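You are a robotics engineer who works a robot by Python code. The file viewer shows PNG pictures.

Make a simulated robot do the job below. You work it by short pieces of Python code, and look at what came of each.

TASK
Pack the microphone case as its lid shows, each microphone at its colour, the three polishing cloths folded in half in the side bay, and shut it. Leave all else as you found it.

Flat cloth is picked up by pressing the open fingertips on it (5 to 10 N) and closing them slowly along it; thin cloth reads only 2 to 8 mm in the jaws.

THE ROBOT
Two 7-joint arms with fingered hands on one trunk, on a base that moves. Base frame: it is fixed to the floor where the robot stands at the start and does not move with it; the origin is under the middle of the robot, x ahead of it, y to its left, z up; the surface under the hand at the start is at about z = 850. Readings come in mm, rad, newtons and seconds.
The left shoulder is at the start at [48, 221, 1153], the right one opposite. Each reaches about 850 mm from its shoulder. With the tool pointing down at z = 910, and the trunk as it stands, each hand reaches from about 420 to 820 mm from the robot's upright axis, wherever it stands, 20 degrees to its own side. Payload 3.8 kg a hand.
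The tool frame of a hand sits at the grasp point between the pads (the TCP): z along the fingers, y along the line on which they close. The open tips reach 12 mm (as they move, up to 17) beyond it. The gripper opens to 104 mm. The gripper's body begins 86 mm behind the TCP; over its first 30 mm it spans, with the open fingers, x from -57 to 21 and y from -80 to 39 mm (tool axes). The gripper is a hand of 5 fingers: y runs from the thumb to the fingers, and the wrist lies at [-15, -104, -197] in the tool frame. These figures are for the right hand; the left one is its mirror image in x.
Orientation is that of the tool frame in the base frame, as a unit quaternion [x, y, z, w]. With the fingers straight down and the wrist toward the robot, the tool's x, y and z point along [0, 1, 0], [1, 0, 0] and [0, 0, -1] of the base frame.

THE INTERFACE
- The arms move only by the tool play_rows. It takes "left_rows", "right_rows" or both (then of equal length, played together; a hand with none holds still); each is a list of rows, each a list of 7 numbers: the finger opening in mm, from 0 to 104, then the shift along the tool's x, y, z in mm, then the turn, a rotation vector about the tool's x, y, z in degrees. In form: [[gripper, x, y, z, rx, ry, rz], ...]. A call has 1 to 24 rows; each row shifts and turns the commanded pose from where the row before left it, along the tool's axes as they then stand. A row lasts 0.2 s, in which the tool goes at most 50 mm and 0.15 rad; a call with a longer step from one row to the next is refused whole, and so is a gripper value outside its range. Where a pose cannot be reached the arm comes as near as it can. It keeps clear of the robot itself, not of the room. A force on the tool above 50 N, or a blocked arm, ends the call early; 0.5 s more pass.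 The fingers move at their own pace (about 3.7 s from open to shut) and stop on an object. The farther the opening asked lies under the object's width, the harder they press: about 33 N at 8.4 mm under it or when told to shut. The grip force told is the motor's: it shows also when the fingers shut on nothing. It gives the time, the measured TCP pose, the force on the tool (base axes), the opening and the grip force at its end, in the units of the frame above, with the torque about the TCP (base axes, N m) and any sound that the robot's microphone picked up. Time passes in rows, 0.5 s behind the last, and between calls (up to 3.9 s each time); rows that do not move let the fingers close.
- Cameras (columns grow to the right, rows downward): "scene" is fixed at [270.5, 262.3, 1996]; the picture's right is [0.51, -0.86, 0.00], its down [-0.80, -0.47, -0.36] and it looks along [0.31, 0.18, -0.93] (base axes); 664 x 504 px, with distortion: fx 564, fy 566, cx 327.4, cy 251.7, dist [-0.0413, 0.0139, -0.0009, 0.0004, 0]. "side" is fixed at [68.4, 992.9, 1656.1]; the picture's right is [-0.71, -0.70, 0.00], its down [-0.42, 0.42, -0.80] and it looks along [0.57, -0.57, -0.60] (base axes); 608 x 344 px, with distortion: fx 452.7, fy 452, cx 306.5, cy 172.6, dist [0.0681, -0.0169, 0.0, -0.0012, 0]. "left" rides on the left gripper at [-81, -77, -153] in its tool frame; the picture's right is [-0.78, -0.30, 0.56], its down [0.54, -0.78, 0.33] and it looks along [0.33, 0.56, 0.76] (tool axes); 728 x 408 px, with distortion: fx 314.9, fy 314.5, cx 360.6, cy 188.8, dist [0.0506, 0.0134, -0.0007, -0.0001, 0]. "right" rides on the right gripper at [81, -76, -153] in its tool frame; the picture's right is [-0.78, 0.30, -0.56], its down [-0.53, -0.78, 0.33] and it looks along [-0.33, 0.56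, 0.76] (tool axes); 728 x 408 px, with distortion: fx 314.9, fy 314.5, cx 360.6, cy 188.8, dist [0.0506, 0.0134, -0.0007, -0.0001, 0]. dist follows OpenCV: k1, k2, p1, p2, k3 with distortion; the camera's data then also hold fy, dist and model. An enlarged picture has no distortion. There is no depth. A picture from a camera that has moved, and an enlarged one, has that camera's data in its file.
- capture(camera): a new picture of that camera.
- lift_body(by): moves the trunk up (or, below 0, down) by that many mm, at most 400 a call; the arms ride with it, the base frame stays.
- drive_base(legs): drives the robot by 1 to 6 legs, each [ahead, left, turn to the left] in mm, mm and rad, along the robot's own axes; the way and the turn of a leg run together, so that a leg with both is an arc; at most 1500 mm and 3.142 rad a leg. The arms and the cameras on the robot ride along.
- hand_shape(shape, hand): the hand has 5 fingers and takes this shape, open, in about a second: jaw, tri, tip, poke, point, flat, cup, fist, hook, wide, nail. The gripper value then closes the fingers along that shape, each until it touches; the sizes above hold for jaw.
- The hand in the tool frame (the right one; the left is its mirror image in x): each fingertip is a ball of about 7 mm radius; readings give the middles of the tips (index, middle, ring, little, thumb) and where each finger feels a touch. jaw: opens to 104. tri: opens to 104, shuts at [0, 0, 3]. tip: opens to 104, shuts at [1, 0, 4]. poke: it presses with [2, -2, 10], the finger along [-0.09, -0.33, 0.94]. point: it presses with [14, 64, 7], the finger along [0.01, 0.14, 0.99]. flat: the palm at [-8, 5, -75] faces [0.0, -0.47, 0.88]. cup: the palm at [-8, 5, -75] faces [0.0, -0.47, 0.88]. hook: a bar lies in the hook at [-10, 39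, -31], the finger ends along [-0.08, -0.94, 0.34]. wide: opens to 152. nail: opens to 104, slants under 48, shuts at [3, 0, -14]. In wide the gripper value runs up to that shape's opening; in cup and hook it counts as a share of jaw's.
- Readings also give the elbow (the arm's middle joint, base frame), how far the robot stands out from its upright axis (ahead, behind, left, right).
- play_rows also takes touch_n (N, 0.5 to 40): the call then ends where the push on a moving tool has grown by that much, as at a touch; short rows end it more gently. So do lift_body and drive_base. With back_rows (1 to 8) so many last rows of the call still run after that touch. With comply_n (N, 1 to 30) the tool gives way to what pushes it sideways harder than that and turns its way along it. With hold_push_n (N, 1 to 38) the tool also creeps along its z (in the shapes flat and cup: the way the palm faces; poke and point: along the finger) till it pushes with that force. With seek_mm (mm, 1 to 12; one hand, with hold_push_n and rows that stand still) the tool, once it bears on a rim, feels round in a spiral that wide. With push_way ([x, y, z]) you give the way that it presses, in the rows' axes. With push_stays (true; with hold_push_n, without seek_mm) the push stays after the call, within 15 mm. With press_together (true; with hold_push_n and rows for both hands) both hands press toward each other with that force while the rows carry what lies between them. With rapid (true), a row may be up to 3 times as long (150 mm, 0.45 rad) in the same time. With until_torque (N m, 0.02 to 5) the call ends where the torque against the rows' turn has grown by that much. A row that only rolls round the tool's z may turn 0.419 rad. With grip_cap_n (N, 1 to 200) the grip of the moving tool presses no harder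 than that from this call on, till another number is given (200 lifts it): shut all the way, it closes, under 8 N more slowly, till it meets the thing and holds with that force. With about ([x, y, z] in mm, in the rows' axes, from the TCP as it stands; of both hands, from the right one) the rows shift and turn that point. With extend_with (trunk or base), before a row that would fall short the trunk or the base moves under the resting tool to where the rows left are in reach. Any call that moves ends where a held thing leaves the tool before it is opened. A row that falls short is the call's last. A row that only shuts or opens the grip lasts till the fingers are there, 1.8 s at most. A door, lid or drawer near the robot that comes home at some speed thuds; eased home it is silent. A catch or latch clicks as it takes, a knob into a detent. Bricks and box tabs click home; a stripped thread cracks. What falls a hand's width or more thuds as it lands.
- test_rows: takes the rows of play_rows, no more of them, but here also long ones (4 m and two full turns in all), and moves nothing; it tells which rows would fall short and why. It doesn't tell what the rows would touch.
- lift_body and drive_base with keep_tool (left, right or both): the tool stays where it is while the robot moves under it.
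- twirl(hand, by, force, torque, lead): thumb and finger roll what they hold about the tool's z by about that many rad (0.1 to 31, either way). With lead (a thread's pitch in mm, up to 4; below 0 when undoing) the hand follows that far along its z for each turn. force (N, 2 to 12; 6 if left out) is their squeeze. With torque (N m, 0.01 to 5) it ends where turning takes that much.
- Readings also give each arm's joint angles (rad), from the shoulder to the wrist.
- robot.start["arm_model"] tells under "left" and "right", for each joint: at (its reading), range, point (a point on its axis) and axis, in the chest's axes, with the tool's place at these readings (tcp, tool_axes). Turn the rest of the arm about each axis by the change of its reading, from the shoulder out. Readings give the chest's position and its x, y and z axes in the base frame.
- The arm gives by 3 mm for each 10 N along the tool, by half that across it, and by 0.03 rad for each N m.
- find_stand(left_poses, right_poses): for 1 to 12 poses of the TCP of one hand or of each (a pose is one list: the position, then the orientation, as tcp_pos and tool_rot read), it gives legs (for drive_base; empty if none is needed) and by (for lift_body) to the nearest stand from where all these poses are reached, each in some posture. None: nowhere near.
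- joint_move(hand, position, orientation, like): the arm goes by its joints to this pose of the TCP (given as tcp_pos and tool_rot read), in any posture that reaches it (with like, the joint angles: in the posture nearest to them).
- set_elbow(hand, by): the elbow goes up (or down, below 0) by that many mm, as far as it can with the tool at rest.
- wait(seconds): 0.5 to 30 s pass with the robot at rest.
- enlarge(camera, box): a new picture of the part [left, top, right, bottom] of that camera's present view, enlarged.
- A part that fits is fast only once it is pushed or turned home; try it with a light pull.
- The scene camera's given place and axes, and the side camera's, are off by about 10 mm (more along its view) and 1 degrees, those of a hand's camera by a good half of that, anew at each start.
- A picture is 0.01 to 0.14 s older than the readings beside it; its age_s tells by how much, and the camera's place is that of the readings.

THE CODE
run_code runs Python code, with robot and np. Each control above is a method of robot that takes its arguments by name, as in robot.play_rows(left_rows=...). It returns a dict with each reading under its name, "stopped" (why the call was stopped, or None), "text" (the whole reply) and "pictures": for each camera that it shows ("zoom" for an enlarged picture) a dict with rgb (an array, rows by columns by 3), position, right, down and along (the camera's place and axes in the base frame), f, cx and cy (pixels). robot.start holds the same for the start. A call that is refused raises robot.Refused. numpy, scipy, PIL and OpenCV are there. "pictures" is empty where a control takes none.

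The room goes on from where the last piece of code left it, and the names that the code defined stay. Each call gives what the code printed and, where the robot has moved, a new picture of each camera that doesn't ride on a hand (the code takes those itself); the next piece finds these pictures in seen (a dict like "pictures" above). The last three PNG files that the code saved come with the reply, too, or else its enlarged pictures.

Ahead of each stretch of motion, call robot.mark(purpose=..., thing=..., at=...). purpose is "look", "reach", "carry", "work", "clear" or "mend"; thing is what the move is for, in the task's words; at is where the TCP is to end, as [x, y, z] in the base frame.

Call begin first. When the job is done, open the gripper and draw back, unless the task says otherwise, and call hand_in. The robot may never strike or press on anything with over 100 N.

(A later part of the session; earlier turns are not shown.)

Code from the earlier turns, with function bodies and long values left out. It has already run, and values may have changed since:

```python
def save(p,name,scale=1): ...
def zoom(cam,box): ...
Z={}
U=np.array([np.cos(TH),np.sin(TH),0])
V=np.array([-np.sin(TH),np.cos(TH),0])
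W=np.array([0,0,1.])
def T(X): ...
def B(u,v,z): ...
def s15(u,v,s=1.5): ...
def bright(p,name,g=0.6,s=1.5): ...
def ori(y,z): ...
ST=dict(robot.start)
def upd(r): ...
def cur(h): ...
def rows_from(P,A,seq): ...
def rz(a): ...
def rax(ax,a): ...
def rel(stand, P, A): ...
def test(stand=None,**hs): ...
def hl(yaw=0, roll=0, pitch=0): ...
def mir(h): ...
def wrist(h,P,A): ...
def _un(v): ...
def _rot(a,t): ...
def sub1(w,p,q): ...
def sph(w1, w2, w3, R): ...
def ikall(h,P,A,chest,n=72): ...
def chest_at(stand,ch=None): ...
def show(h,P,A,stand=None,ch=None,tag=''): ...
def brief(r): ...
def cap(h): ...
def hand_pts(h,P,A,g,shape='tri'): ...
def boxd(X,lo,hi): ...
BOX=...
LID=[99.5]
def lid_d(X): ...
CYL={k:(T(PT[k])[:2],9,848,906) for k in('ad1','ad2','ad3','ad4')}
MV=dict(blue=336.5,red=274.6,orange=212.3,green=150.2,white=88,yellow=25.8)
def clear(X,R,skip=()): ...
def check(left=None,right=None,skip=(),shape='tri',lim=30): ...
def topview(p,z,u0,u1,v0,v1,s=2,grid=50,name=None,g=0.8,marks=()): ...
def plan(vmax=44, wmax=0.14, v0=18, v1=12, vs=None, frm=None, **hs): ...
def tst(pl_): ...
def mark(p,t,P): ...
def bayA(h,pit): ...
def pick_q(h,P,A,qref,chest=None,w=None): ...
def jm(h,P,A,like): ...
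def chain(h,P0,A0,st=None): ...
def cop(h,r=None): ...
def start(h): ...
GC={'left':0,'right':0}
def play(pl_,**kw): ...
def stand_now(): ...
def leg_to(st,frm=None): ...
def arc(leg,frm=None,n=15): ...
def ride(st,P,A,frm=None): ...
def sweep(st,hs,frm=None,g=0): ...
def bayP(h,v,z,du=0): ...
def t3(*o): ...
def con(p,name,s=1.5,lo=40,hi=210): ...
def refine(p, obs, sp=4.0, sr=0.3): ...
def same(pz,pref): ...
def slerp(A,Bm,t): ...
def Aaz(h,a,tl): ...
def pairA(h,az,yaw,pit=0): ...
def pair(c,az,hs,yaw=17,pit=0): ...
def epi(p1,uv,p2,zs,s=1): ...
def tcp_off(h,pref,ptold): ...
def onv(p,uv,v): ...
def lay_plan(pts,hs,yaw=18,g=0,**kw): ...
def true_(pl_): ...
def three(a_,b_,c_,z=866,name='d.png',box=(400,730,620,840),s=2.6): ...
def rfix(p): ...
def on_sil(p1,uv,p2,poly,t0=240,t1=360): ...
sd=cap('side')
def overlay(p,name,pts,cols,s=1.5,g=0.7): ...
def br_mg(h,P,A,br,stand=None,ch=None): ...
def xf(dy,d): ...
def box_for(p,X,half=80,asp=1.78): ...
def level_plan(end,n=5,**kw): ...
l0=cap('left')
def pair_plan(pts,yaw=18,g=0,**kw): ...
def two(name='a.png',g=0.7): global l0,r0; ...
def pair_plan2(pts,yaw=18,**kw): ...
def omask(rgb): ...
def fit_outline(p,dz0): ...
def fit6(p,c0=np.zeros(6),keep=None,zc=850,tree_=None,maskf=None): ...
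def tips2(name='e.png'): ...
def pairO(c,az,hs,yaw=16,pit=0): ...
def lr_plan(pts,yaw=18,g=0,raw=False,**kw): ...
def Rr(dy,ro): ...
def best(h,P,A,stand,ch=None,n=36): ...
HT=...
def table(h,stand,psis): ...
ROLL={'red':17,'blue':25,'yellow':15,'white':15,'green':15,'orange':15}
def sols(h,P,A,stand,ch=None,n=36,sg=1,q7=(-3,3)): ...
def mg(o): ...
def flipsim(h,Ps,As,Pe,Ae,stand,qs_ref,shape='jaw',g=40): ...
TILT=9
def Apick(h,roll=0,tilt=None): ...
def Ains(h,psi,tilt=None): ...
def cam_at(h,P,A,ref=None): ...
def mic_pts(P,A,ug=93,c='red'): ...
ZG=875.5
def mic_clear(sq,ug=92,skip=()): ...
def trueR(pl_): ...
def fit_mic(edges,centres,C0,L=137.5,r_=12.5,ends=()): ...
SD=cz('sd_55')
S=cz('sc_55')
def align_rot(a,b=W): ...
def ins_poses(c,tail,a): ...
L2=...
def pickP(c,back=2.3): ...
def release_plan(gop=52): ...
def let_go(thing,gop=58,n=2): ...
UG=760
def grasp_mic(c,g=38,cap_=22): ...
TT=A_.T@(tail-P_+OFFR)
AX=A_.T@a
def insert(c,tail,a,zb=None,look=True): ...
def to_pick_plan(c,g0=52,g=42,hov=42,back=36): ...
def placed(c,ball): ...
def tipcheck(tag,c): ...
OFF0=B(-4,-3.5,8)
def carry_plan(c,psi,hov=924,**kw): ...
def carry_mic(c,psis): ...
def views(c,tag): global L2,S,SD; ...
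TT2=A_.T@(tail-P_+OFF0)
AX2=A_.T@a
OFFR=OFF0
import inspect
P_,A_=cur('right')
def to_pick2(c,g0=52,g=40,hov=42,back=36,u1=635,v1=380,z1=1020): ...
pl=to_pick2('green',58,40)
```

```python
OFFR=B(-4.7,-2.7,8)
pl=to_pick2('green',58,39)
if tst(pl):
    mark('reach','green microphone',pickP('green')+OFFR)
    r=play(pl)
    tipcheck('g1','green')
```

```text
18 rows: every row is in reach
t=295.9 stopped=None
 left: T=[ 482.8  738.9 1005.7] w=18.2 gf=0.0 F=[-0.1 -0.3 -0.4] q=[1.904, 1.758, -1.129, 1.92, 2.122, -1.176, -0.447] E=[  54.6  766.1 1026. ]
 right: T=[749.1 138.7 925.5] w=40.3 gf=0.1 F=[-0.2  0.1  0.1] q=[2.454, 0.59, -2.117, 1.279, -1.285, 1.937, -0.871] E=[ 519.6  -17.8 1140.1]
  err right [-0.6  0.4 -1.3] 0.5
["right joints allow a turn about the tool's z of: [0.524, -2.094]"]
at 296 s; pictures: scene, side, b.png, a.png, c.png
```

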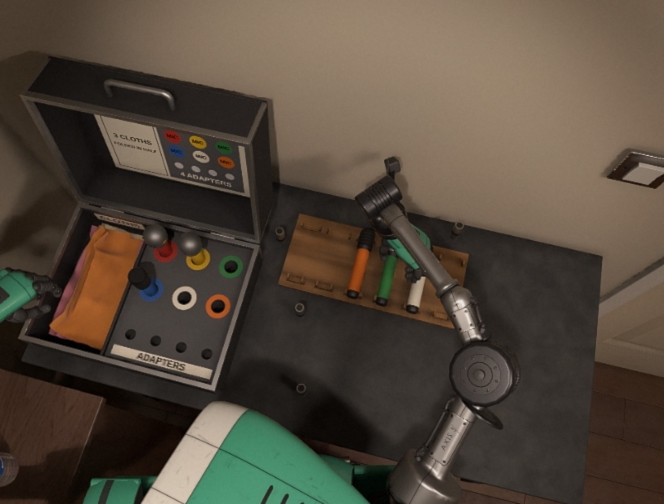

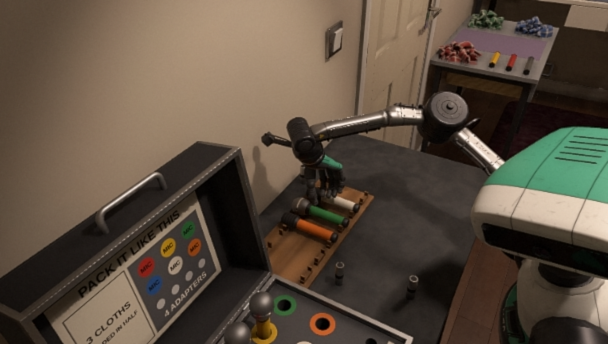

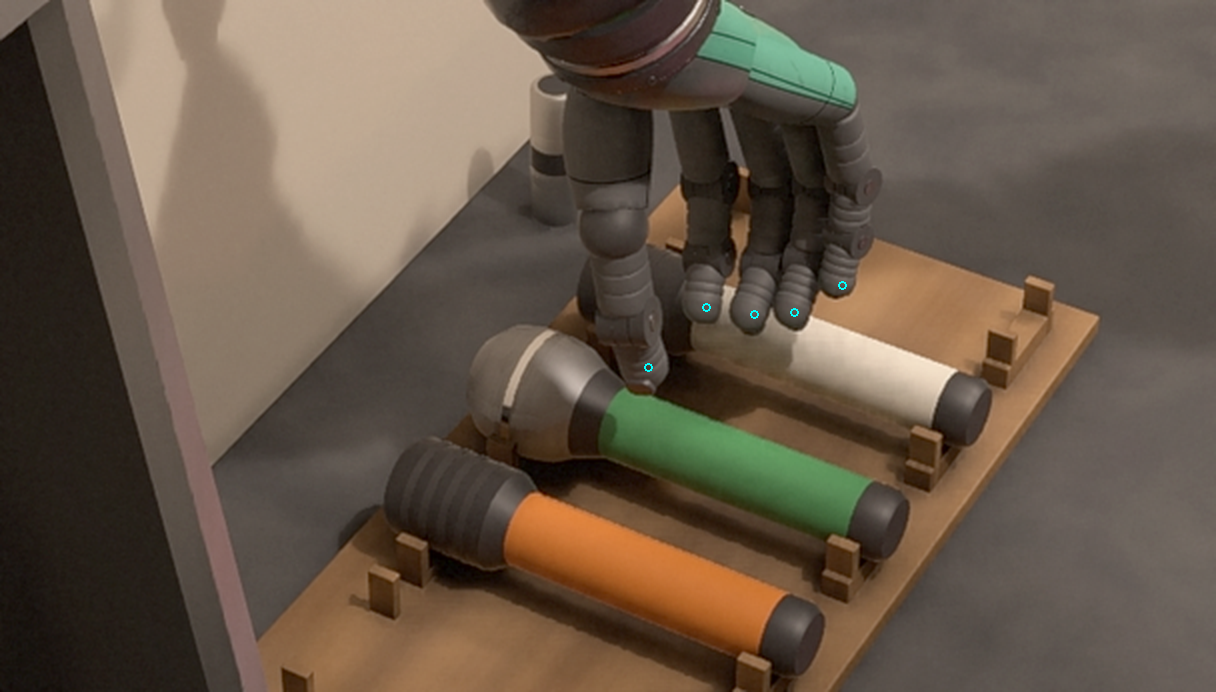

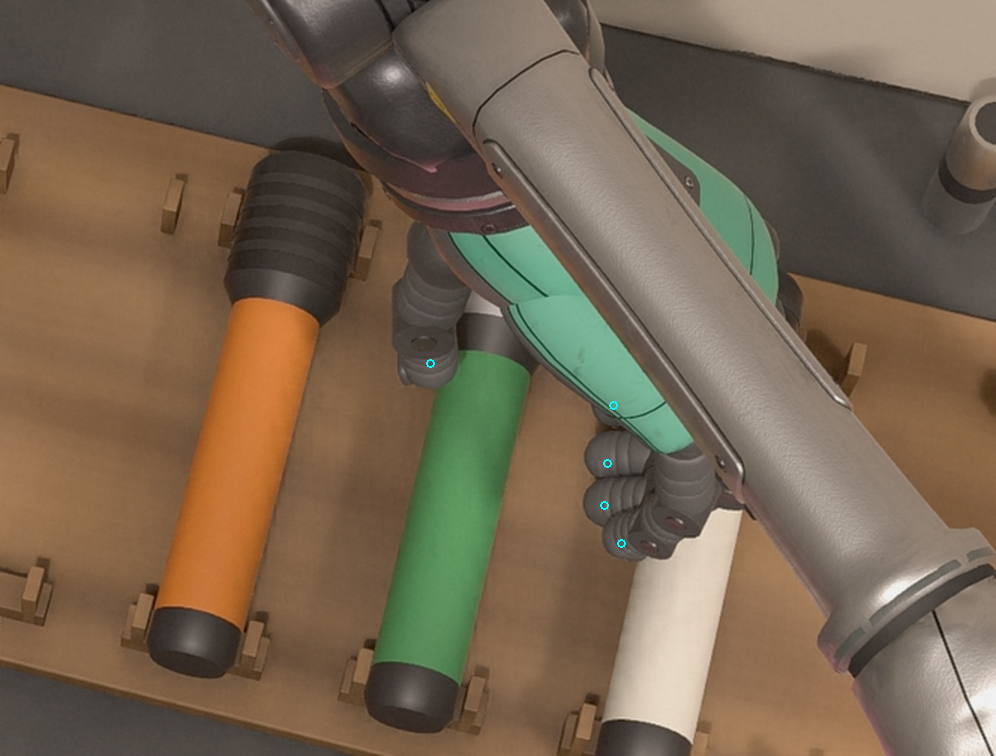

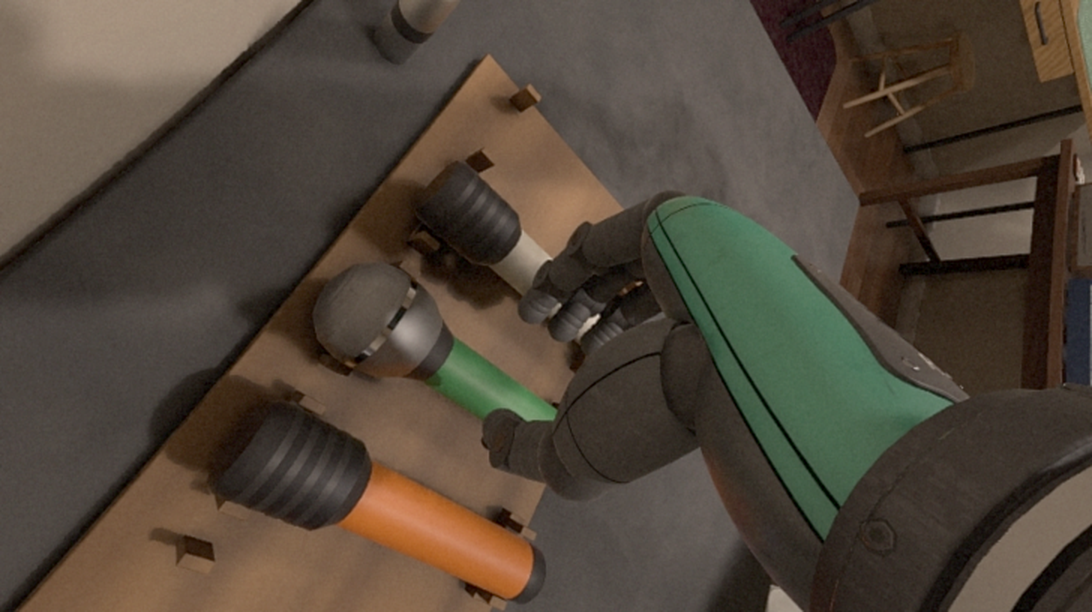

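```python
r=grasp_mic('green',39)
Z['sd_g2']=zoom('side',box_for(sd,pickP('green')+W*25,45,1.76));bright(Z['sd_g2'],'b.png',0.7,2);bright(cap('right'),'c.png',0.7)
np.set_printoptions(precision=3);print(TT,AX,TT2,AX2);np.set_printoptions(precision=1)
```

```text
4 rows: every row is in reach
t=297.1 stopped=None
 left: T=[ 482.8  739.1 1005.4] w=18.2 gf=0.0 F=[ 0.1 -0.2 -0.7] q=[1.904, 1.758, -1.129, 1.92, 2.122, -1.176, -0.447] E=[  54.6  766.1 1026. ]
 right: T=[755.6 147.1 885.9] w=39.9 gf=0.1 F=[-0.   1.   0.7] q=[2.384, 0.581, -2.122, 1.29, -1.311, 1.864, -0.834] E=[ 528.5  -13.1 1125. ]
  err right [-0.1  0.1  0.2] 0.2
["right joints allow a turn about the tool's z of: [0.698, -2.094]"]
t=299.0 stopped=None
 left: T=[ 482.7  738.6 1005.7] w=18.2 gf=0.1 F=[ 0.2 -0.4 -0.6] q=[1.904, 1.758, -1.129, 1.918, 2.122, -1.176, -0.447] E=[  54.6  766.1 1026. ]
 right: T=[755.2 146.2 886.3] w=18.6 gf=22.2 F=[ 0.1 -1.2  0.6] q=[2.384, 0.581, -2.122, 1.29, -1.311, 1.864, -0.838] E=[ 528.   -14.3 1124.9]
[[7.7, 15.9, 3.7], [-11.6, 15.5, 3.4], [-27.1, 14.6, 0.2], [-41.9, 12.8, -12.3], [0.2, -17.7, 1.3]] [[7.7, 12.1, 2.5], [-10.1, 10.1, 4.4], [-27.8, 10.0, 2.5], None, [1.7, -13.3, 3.0]]
[-91.671  -9.635  19.098] [ 0.981  0.062 -0.186] [-91.49   -5.679  23.37 ] [ 0.976  0.047 -0.21 ]
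at 299 s; pictures: scene, side, b.png, c.png
```

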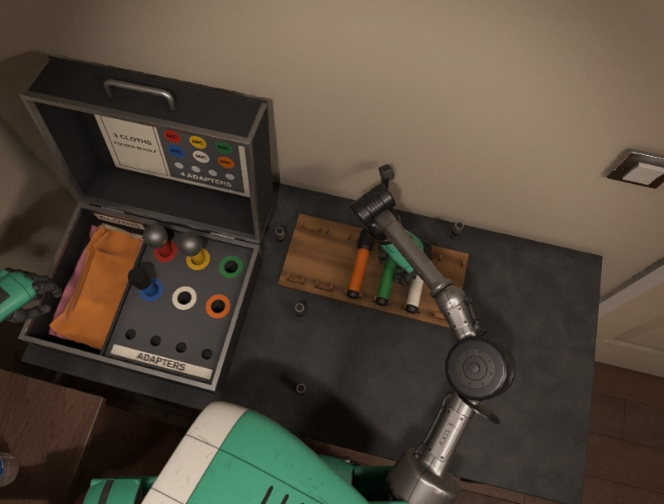

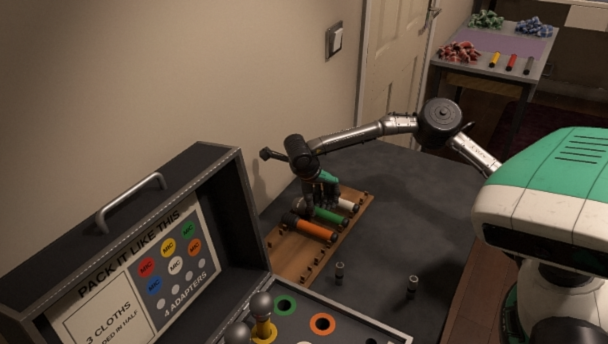

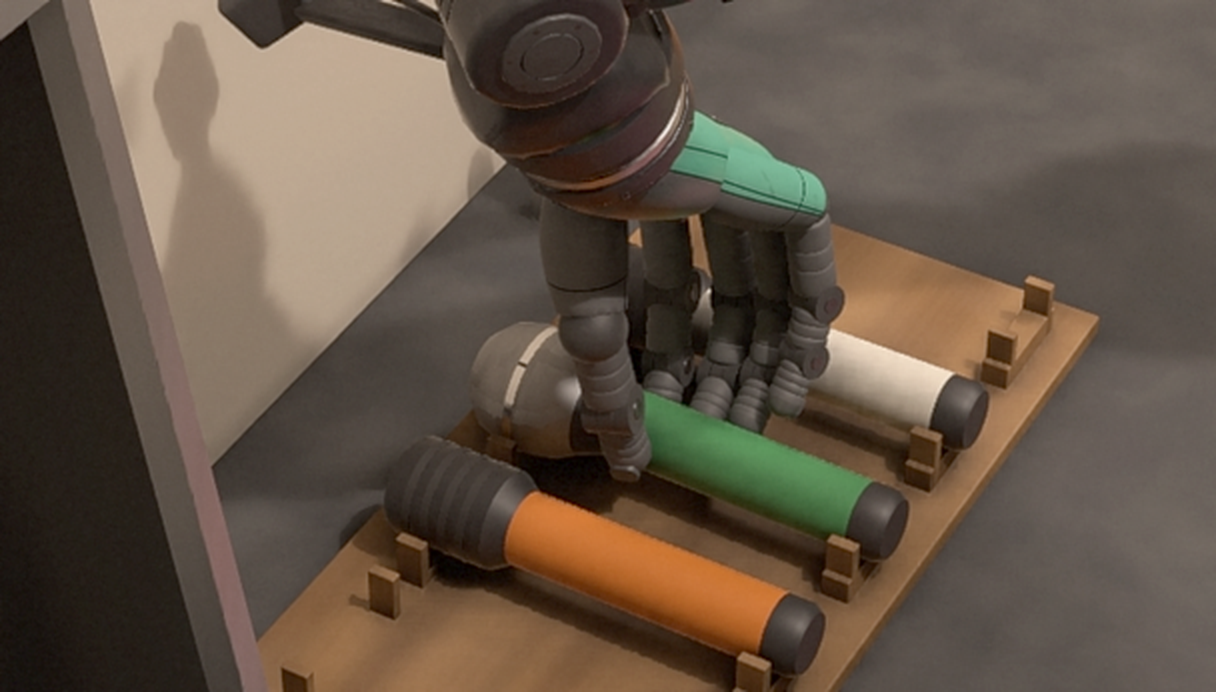

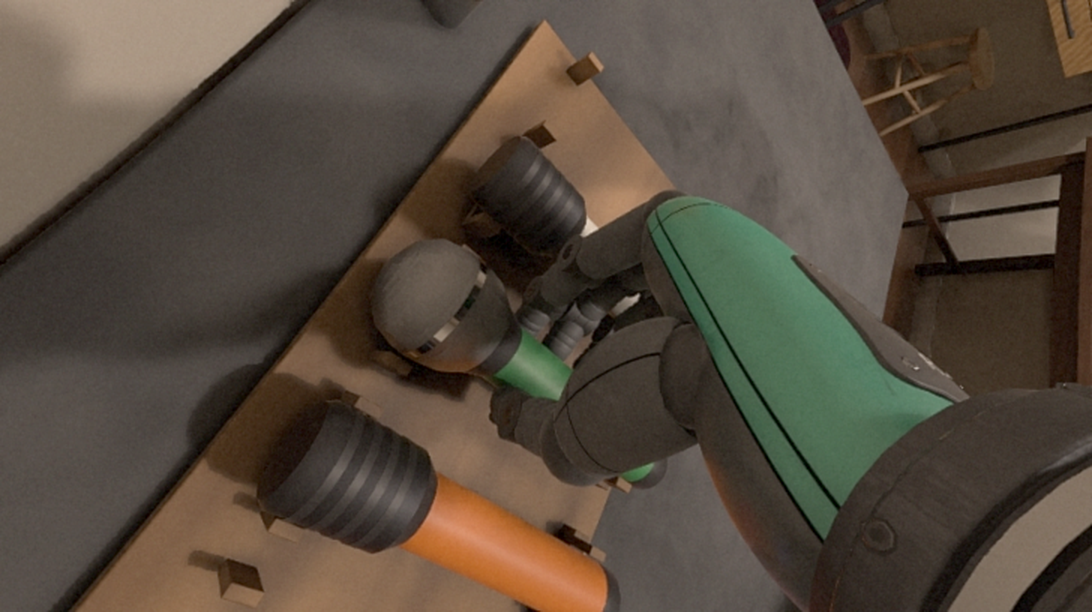

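```python
TT1,AX1=TT.copy(),AX.copy()
TT=0.35*TT1+0.65*TT2;AX=0.35*AX1+0.65*AX2;AX/=np.linalg.norm(AX)
for k in('m_green','mh_green'): BOX.pop(k,None)
for psi in (38,44,50,56,62):
    pl=carry_plan('green',psi);print('psi',psi,end=' ')
    Pe,Ae=pl['right'][-1][1:]
    tst({'right':pl['right']+[(0,Pe-W*46,Ae)]})
    print('   ',check(right=trueR(pl)['right'][2:],shape='jaw',lim=25),mic_clear(pl['right'][2:]),check(right=[(58,Pe-W*42-OFFR,Ae)],shape='jaw',lim=25),T(wrist('right',Pe,Ae)))
```

```text
psi 38 20 rows: every row is in reach
    {} {'rimR': (11, 15), 'foam': (10, 16)} {'r:foam': (16, 0), 'r:rimR': (4, 0), 'r:rimN': (8, 0), 'r:H_yellow': (18, 0)} [ 434.2  419.9 1046. ]
psi 44 20 rows: every row is in reach
    {} {'rimR': (11, 15), 'foam': (10, 16)} {'r:foam': (16, 0), 'r:rimR': (4, 0), 'r:rimN': (11, 0), 'r:rimF': (25, 0), 'r:H_yellow': (21, 0)} [ 439.7  397.  1046. ]
psi 50 21 rows: every row is in reach
    {} {'rimR': (11, 16), 'foam': (10, 17)} {'r:foam': (16, 0), 'r:rimR': (4, 0), 'r:rimN': (22, 0), 'r:rimF': (23, 0), 'r:H_yellow': (25, 0)} [ 447.6  374.9 1046. ]
psi 56 21 rows: every row is in reach
    {} {'rimR': (11, 16), 'foam': (10, 17)} {'r:foam': (16, 0), 'r:rimR': (4, 0), 'r:rimF': (20, 0)} [ 457.8  353.7 1046. ]
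psi 62 21 rows: every row is in reach
    {} {'rimR': (11, 16), 'foam': (10, 17)} {'r:foam': (16, 0), 'r:rimR': (4, 0), 'r:rimF': (16, 0), 'r:lid': (24, 0)} [ 470.1  333.7 1046. ]
at 299 s; pictures: scene, side
```

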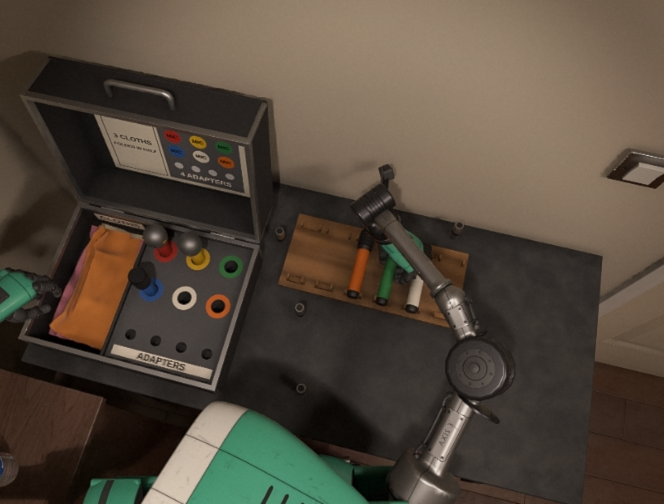

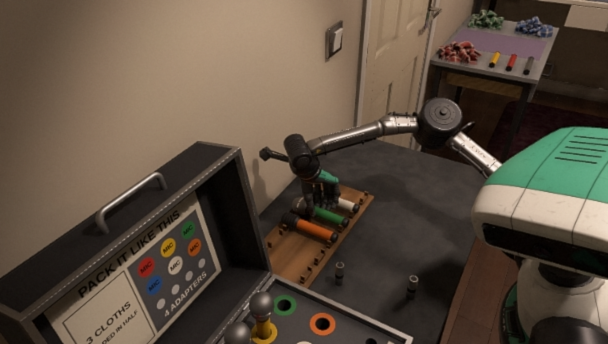

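```python
r=carry_mic('green',(54,50))
if r is not None: views('green','g3')
```

```text
psi 54 21 rows: every row is in reach
{'r:wall': (9, 0), 'r:m_white': (21, 0), 'r:mh_white': (16, 0), 'r:tray': (23, 0)} {'table': (19, 0), 'mh_white': (16, 0), 'tray': (14, 0), 'rimR': (11, 18), 'foam': (10, 19)}
t=303.5 stopped=None
 left: T=[ 483.   738.8 1005.5] w=18.2 gf=0.1 F=[ 0.  -0.2 -0.7] q=[1.906, 1.758, -1.127, 1.918, 2.122, -1.178, -0.445] E=[  55.7  765.9 1026. ]
 right: T=[ 654.8  457.5 1027.5] w=17.9 gf=22.3 F=[-0.5 -0.6 -3. ] q=[2.492, 0.312, -1.951, 2.133, -2.587, 1.532, 0.26] E=[ 516.4   61.9 1169. ]
  err right [ 0.  -0.1  1.2] 0.5
["right joints allow a turn about the tool's z of: [6.283, -0.698]"]
[[6.5, 16.3, 4.6], [-11.6, 15.5, 3.4], [-27.4, 13.2, 0.4], [-41.9, 12.8, -12.3], [0.2, -17.7, 1.3]] [[6.1, 12.1, 2.9], [-9.5, 11.0, 4.8], [-26.0, 9.2, 2.9], None, [1.1, -13.3, 3.2]]
at 303 s; pictures: scene, side, a.png, b.png, c.png
```

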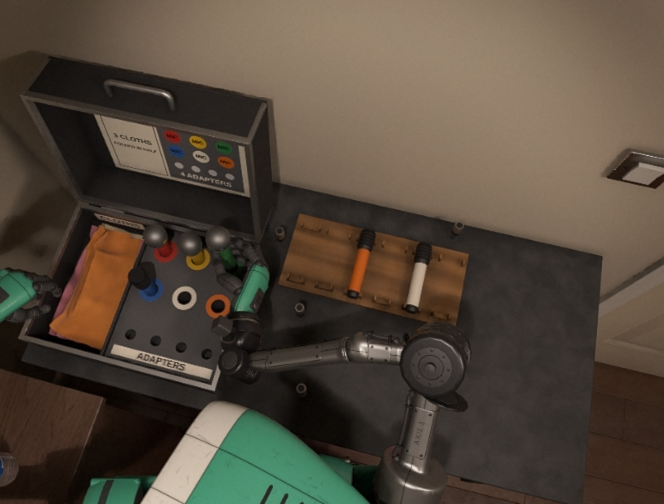

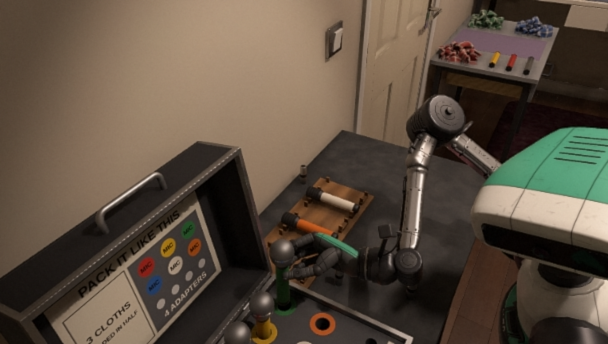

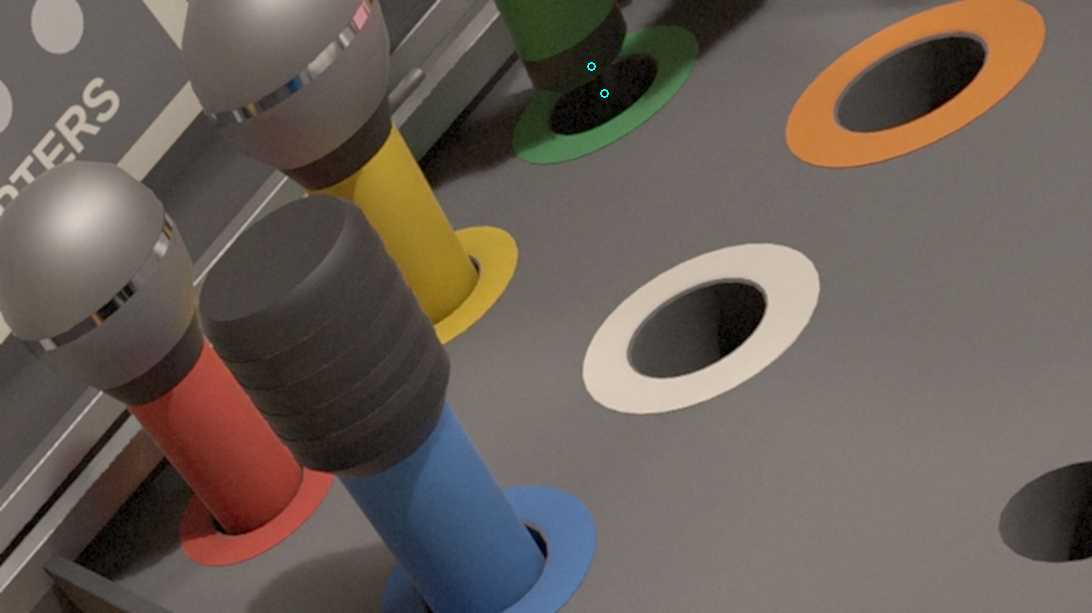

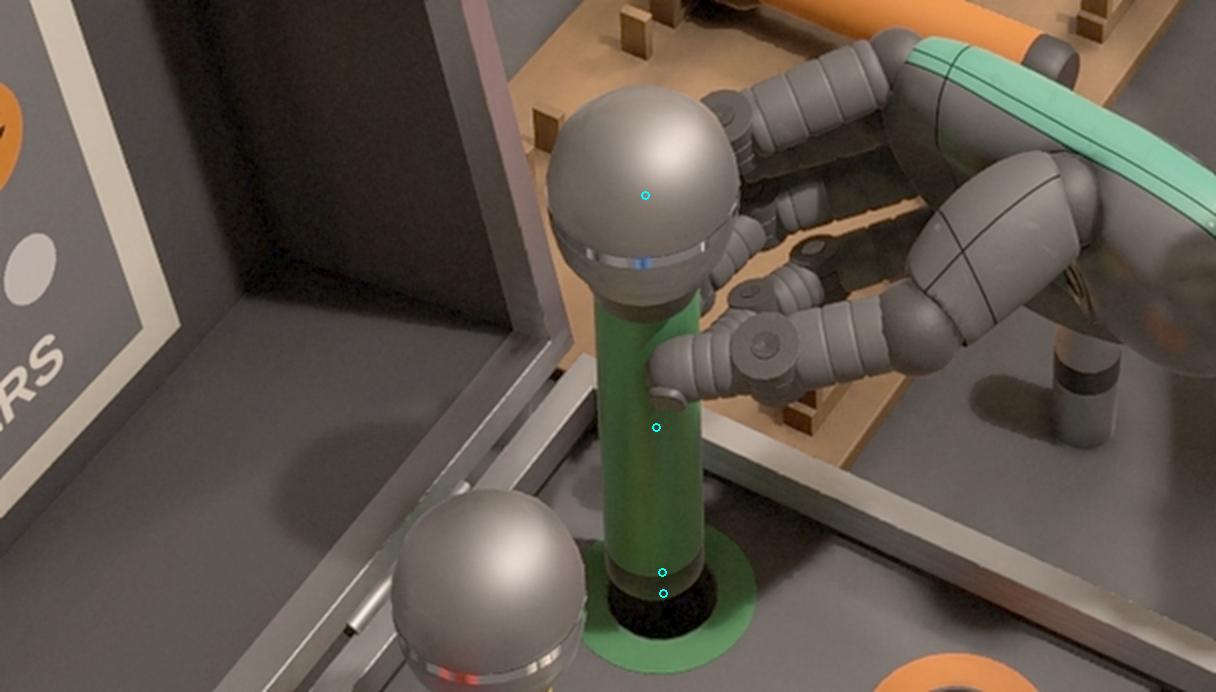

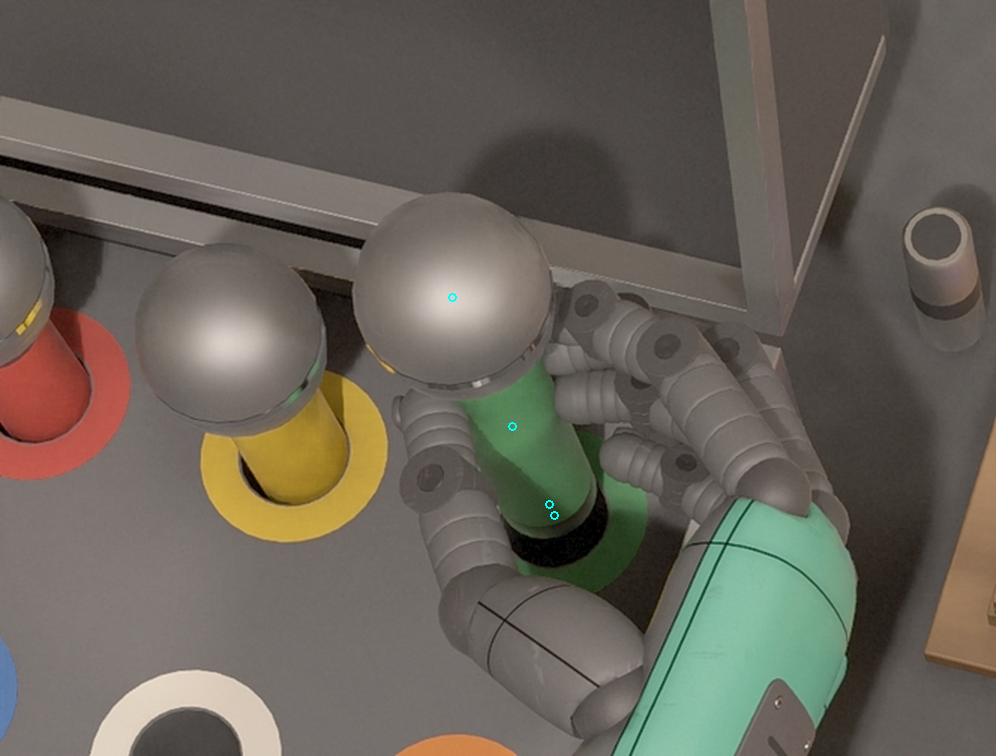

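```python
C,a=fit_mic([(SD,s15(595,310,2)),(SD,s15(604,540,2)),(SD,s15(700,300,2)),(SD,s15(704,530,2)),(S,s15(549,372)),(S,s15(588,462)),(S,s15(466,405)),(L2,s15(498,8)),(L2,s15(522,56)),(L2,s15(617,3))],[(SD,s15(643,182,2)),(S,s15(452.5,291.5))],B(*HT['green'],1061))
tail=C-137.5*a;print(T(tail)[:2]-HT['green'])
```

```text
head [ 660.   463.6 1064.2] tail [661.3 464.6 926.7] tilt [-0.5 -0.4] res [-0.1  0.   0.1  0.2 -0.9 -0.9 -3.   0.  -0.3 -0.5  0.1 -0.1  0.1  0.5  0.8  0.5]
[ 2.5 -0.2]
at 303 s; pictures: none, as the robot has not moved
```

```python
C,a=fit_mic([(SD,s15(595,310,2)),(SD,s15(604,540,2)),(SD,s15(700,300,2)),(SD,s15(704,530,2)),(S,s15(549,372)),(S,s15(588,462)),(L2,s15(498,8)),(L2,s15(522,56)),(L2,s15(617,3))],[(SD,s15(643,182,2)),(S,s15(452.5,291.5))],B(*HT['green'],1061))
tail=C-137.5*a;print(T(tail)[:2]-HT['green'])
P_,A_=cur('right');TT3=A_.T@(tail+OFF0-P_);AX3=A_.T@a;print(TT3,AX3.round(3))
OFFR=OFF0
r=insert('green',tail,a)
```

```text
head [ 659.4  464.2 1064.9] tail [660.7 465.2 927.4] tilt [-0.5 -0.4] res [ 0.   0.2 -0.1  0.  -0.  -0.1 -0.1 -0.5 -0.4  0.  -0.3  0.2 -0.2  0.3  0.1]
[1.9 0.5]
[-89.3  -5.8  22.2] [ 1.   0.  -0.2]
tail z 886 {'r:foam': (17, 0), 'r:rimR': (6, 0)} [653.9 457.7 986.2]
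8 rows: every row is in reach
t=305.7 stopped=None
 left: T=[ 483.2  739.1 1005.3] w=18.2 gf=0.0 F=[ 0.1 -0.3 -0.8] q=[1.906, 1.758, -1.127, 1.918, 2.122, -1.178, -0.445] E=[  55.7  765.9 1026. ]
 right: T=[653.6 457.8 985.4] w=17.9 gf=21.9 F=[-0.5 -0.3 -2.8] q=[2.421, 0.278, -2.009, 2.14, -2.663, 1.566, 0.328] E=[ 526.2   74.5 1150.9]
  err right [-0.3  0.1 -0.8] 0.2
["right joints allow a turn about the tool's z of: [6.283, -0.698]"]
at 306 s; pictures: scene, side, a.png
```

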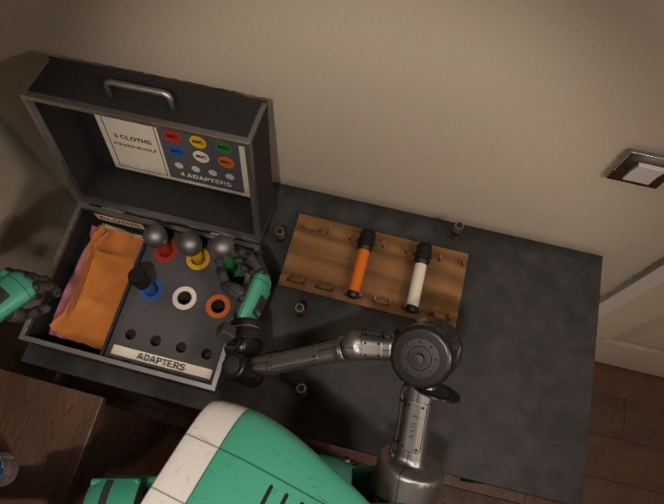

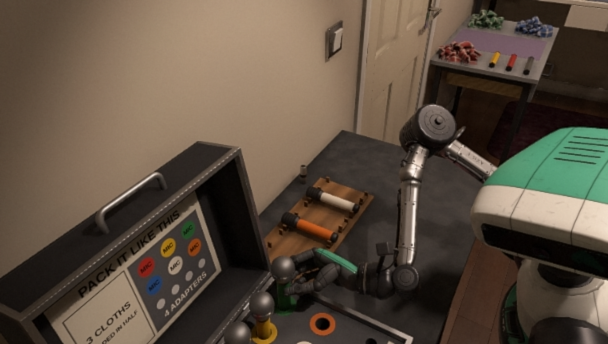

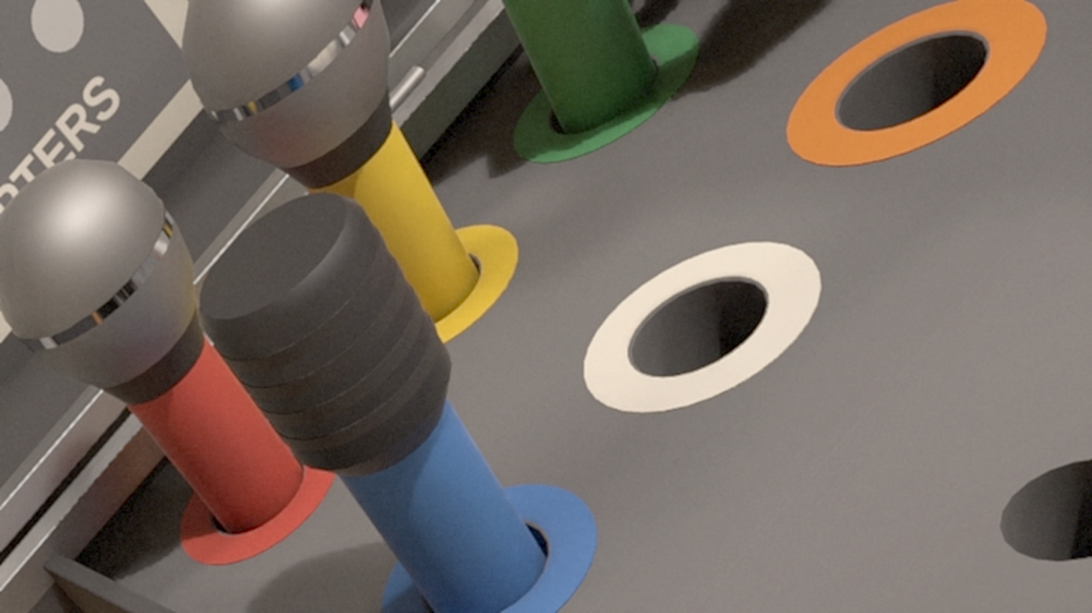

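```python
placed('green',True)
r=let_go('green microphone',58)
Z['sd_g4']=zoom('side',box_for(sd,B(*HT['green'],980),45,1.76));bright(Z['sd_g4'],'b.png',0.7,2)
OFFR=B(-5,-2.4,8)
pl=to_pick2('white',58,39,u1=640,v1=330)
tst(pl)
for i,x in enumerate(trueR(pl)['right']): print(i,T(x[1]),check(right=[x],shape='jaw',lim=25))
```

```text
t=307.4 stopped=None
 left: T=[ 482.8  738.9 1005.4] w=18.2 gf=0.1 F=[ 0.1 -0.3 -0.8] q=[1.906, 1.758, -1.127, 1.918, 2.124, -1.178, -0.445] E=[  55.7  765.9 1026. ]
 right: T=[653.6 457.6 986.1] w=57.8 gf=0.1 F=[-0.8  0.1 -0.2] q=[2.421, 0.278, -2.009, 2.138, -2.662, 1.566, 0.328] E=[ 525.9   73.5 1151.1]
[]
17 rows: every row is in reach
0 [648.  448.8 982.3] {'r:foam': (23, 0), 'r:rimR': (12, 0), 'r:M_green': (18, 0), 'r:H_green': (8, 0)}
1 [636.2 427.3 989.2] {'r:H_green': (21, 0)}
2 [633.8 401.7 997.2] {}
3 [ 636.3  376.9 1004.6] {}
4 [ 640.8  353.2 1010. ] {}
5 [ 646.7  324.1 1011.9] {}
6 [ 655.1  292.2 1010.1] {}
7 [ 665.8  261.6 1006.4] {}
8 [ 677.4  232.3 1001.4] {}
9 [688.7 204.3 995.7] {}
10 [698.  177.7 989.9] {}
11 [703.9 152.7 983.9] {}
12 [709.  129.7 976.7] {}
13 [716.2 109.3 967.1] {}
14 [729.5  92.4 952.9] {}
15 [745.4  82.8 931.4] {}
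16 [754.4  78.8 918.8] {'r:wall': (12, 0), 'r:m_white': (22, 0), 'r:mh_white': (21, 0)}
at 308 s; pictures: scene, side, b.png
```

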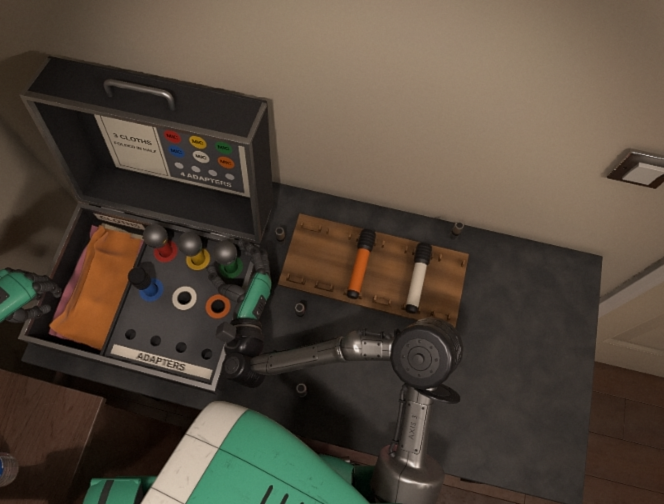

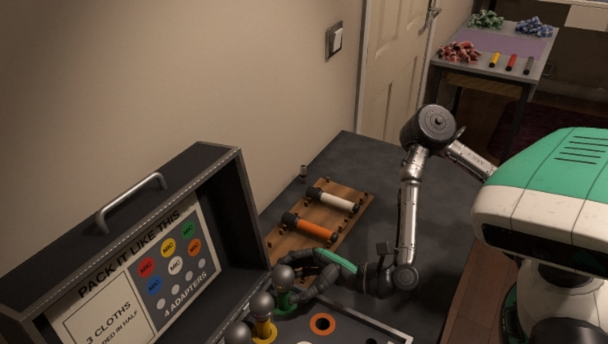

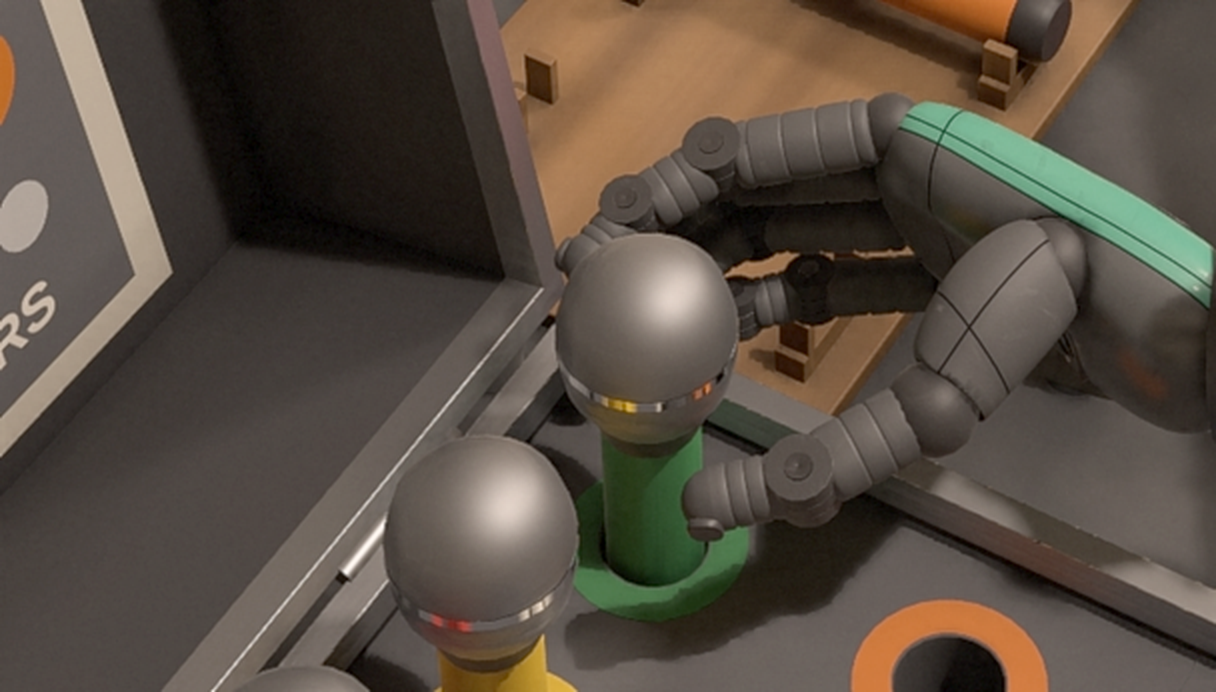

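```python
TT=(TT1+TT2+TT3*2)/4;AX=(AX1+AX2+AX3*2);AX/=np.linalg.norm(AX)
def ins_pose(c,psi,z=924):
    Ai=Ains('right',psi);Ai=align_rot(Ai@AX)@Ai
    return B(*HT[c],z)-Ai@TT+OFF0,Ai
for c in('white','orange'):
  for psi in (50,56,62,68,74,80):
    Pe,Ai=ins_pose(c,psi);P_,A_=cur('right')
    sq=[(40,P_+B(-15,-30,40),A_),(0,Pe+B(0,-42,18),Ai),(0,Pe,Ai),(0,Pe-W*42,Ai),(50,Pe-W*36+B(-Ai[:,2]@U*36,-Ai[:,2]@V*36,0),Ai)]
    print(c,psi,end=' ');tst({'right':sq})
    print('    ',check(right=[(52,Pe-W*40-OFF0,Ai)],shape='jaw',lim=25),T(wrist('right',Pe,Ai)))
```

```text
white 50 5 rows: every row is in reach
     {'r:foam': (17, 0), 'r:rimR': (14, 0), 'r:rimN': (14, 0)} [ 361.6  445.4 1044.8]
white 56 5 rows: every row is in reach
     {'r:foam': (17, 0), 'r:rimR': (13, 0), 'r:rimN': (14, 0)} [ 371.8  424.2 1044.8]
white 62 5 rows: every row is in reach
     {'r:foam': (17, 0), 'r:rimR': (13, 0), 'r:rimN': (13, 0), 'r:H_yellow': (24, 0)} [ 384.1  404.2 1044.8]
white 68 5 rows: every row is in reach
     {'r:foam': (17, 0), 'r:rimR': (13, 0), 'r:rimN': (14, 0), 'r:H_yellow': (22, 0)} [ 398.4  385.5 1044.8]
white 74 5 rows: every row is in reach
     {'r:foam': (17, 0), 'r:rimR': (13, 0), 'r:rimN': (21, 0), 'r:H_yellow': (21, 0)} [ 414.6  368.5 1044.8]
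white 80 5 rows: every row is in reach
     {'r:foam': (17, 0), 'r:rimR': (13, 0), 'r:H_yellow': (20, 0), 'r:H_green': (23, 0)} [ 432.5  353.3 1044.8]
orange 50 5 rows: every row is in reach
     {'r:foam': (17, 0), 'r:rimR': (5, 0), 'r:rimN': (20, 0)} [ 361.8  374.5 1044.8]
orange 56 5 rows: every row is in reach
     {'r:foam': (17, 0), 'r:rimR': (5, 0)} [ 372.   353.3 1044.8]
orange 62 5 rows: every row is in reach
     {'r:foam': (17, 0), 'r:rimR': (5, 0), 'r:H_green': (25, 0)} [ 384.3  333.3 1044.8]
orange 68 5 rows: every row is in reach
     {'r:foam': (17, 0), 'r:rimR': (5, 0), 'r:H_green': (23, 0)} [ 398.6  314.6 1044.8]
orange 74 5 rows: right hand would fall short: row 2, 5 (row 2: joint 4 at its end (1 is at the shoulder); short by 3.0 mm and 0.017 rad; the last pose is in reach with the trunk moved by 50.0 mm; with extend_with the robot looks for a place from which the rows are in reach)
     {'r:foam': (17, 0), 'r:rimR': (5, 0), 'r:H_green': (21, 0)} [ 414.8  297.6 1044.8]
orange 80 5 rows: right hand would fall short: row 2, 4, 5 (row 2: joint 4 at its end (1 is at the shoulder); short by 3.0 mm and 0.017 rad; the last pose is in reach with the trunk moved by 50.0 mm; with extend_with the robot looks for a place from which the rows are in reach)
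     {'r:foam': (17, 0), 'r:rimR': (6, 0), 'r:H_green': (20, 0)} [ 432.7  282.3 1044.8]
at 308 s; pictures: scene, side
```

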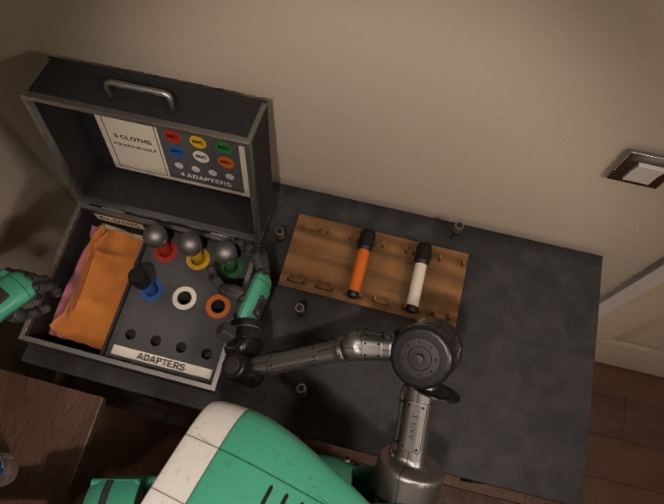

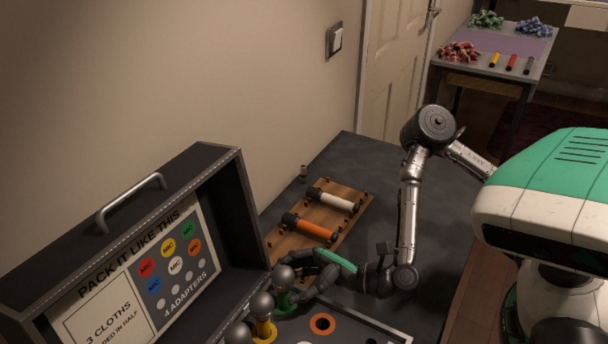

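```python
def go_pick(c,g0,g,u1=640,v1=330,z1=1020,back=36,hov=42,dry=False):
    P_,A_=cur('right');d=A_[:,2].copy();d[2]=0;d/=np.linalg.norm(d)
    A=Apick('right',ROLL[c]);P=pickP(c)+OFFR;up=rax(U,ROLL[c])@W
    wp=[(g0,P_-d*back+W*10,A_),(g0,B(u1,v1,z1),slerp(A_,A,0.22)),(g,B(690,MV[c]*0.6+v1*0.4,1000),slerp(A_,A,0.62)),(g,P+up*(hov+36)+B(-32,22,0),slerp(A_,A,0.94)),(g,P+up*hov+B(-5,0,0),A),(g,P,A)]
    pl=plan(vmax=44,wmax=0.14,v0=9,v1=5,right=wp,vs=[24,44,44,34,17,12])
    ok=tst(pl)
    if dry:
        for i,x in enumerate(trueR(pl)['right']): print(i,T(x[1]),check(right=[x],shape='jaw',lim=25))
        return pl
    if not ok: return None
    mark('reach',c+' microphone',P)
    r=play(pl)
    if r['stopped'] or np.linalg.norm(r['right_wrist_force'])>4: print('touch!');return r
    r=robot.play_rows(right_rows=[[0,0,0,0,0,0,0]]*2,grip_cap_n=22);GC['right']=0;brief(r);print(r['right_fingertips'],r.get('right_touch'));return r
r=go_pick('white',58,42)
Z['sd_w2']=zoom('side',box_for(sd,pickP('white')+W*25,45,1.76));bright(Z['sd_w2'],'b.png',0.7,2);bright(cap('right'),'c.png',0.7)
```

```text
20 rows: every row is in reach
t=312.1 stopped=None
 left: T=[ 482.9  738.8 1005.5] w=18.2 gf=0.0 F=[-0.2 -0.2 -0.6] q=[1.904, 1.758, -1.129, 1.92, 2.122, -1.176, -0.447] E=[  54.7  766.3 1027. ]
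 right: T=[755.3  84.8 887.7] w=43.7 gf=0.1 F=[-0.1 -0.3  0. ] q=[2.402, 0.742, -2.112, 1.365, -1.412, 1.89, -0.913] E=[ 513.5  -58.  1117. ]
  err right [-0.  -0.3  2. ] 0.5
["right joints allow a turn about the tool's z of: [0.698, -1.92]"]
t=314.2 stopped=None
 left: T=[ 482.8  738.5 1005.6] w=18.2 gf=0.0 F=[ 0.1 -0.  -0.5] q=[1.904, 1.758, -1.129, 1.92, 2.122, -1.176, -0.447] E=[  54.7  766.3 1027. ]
 right: T=[755.6  84.4 887.4] w=16.7 gf=22.1 F=[ 0.1 -2.1  0.6] q=[2.402, 0.742, -2.112, 1.365, -1.414, 1.89, -0.916] E=[ 514.6  -58.1 1117.1]
[[5.1, 16.0, 3.6], [-10.9, 16.4, 3.5], [-27.4, 13.0, 0.2], [-43.3, 12.1, -13.7], [0.0, -18.0, 2.6]] [[4.8, 11.6, 4.2], [-11.5, 10.8, 5.1], [-27.6, 7.9, 3.1], None, [-0.2, -11.9, 2.8]]
at 314 s; pictures: scene, side, b.png, c.png
```

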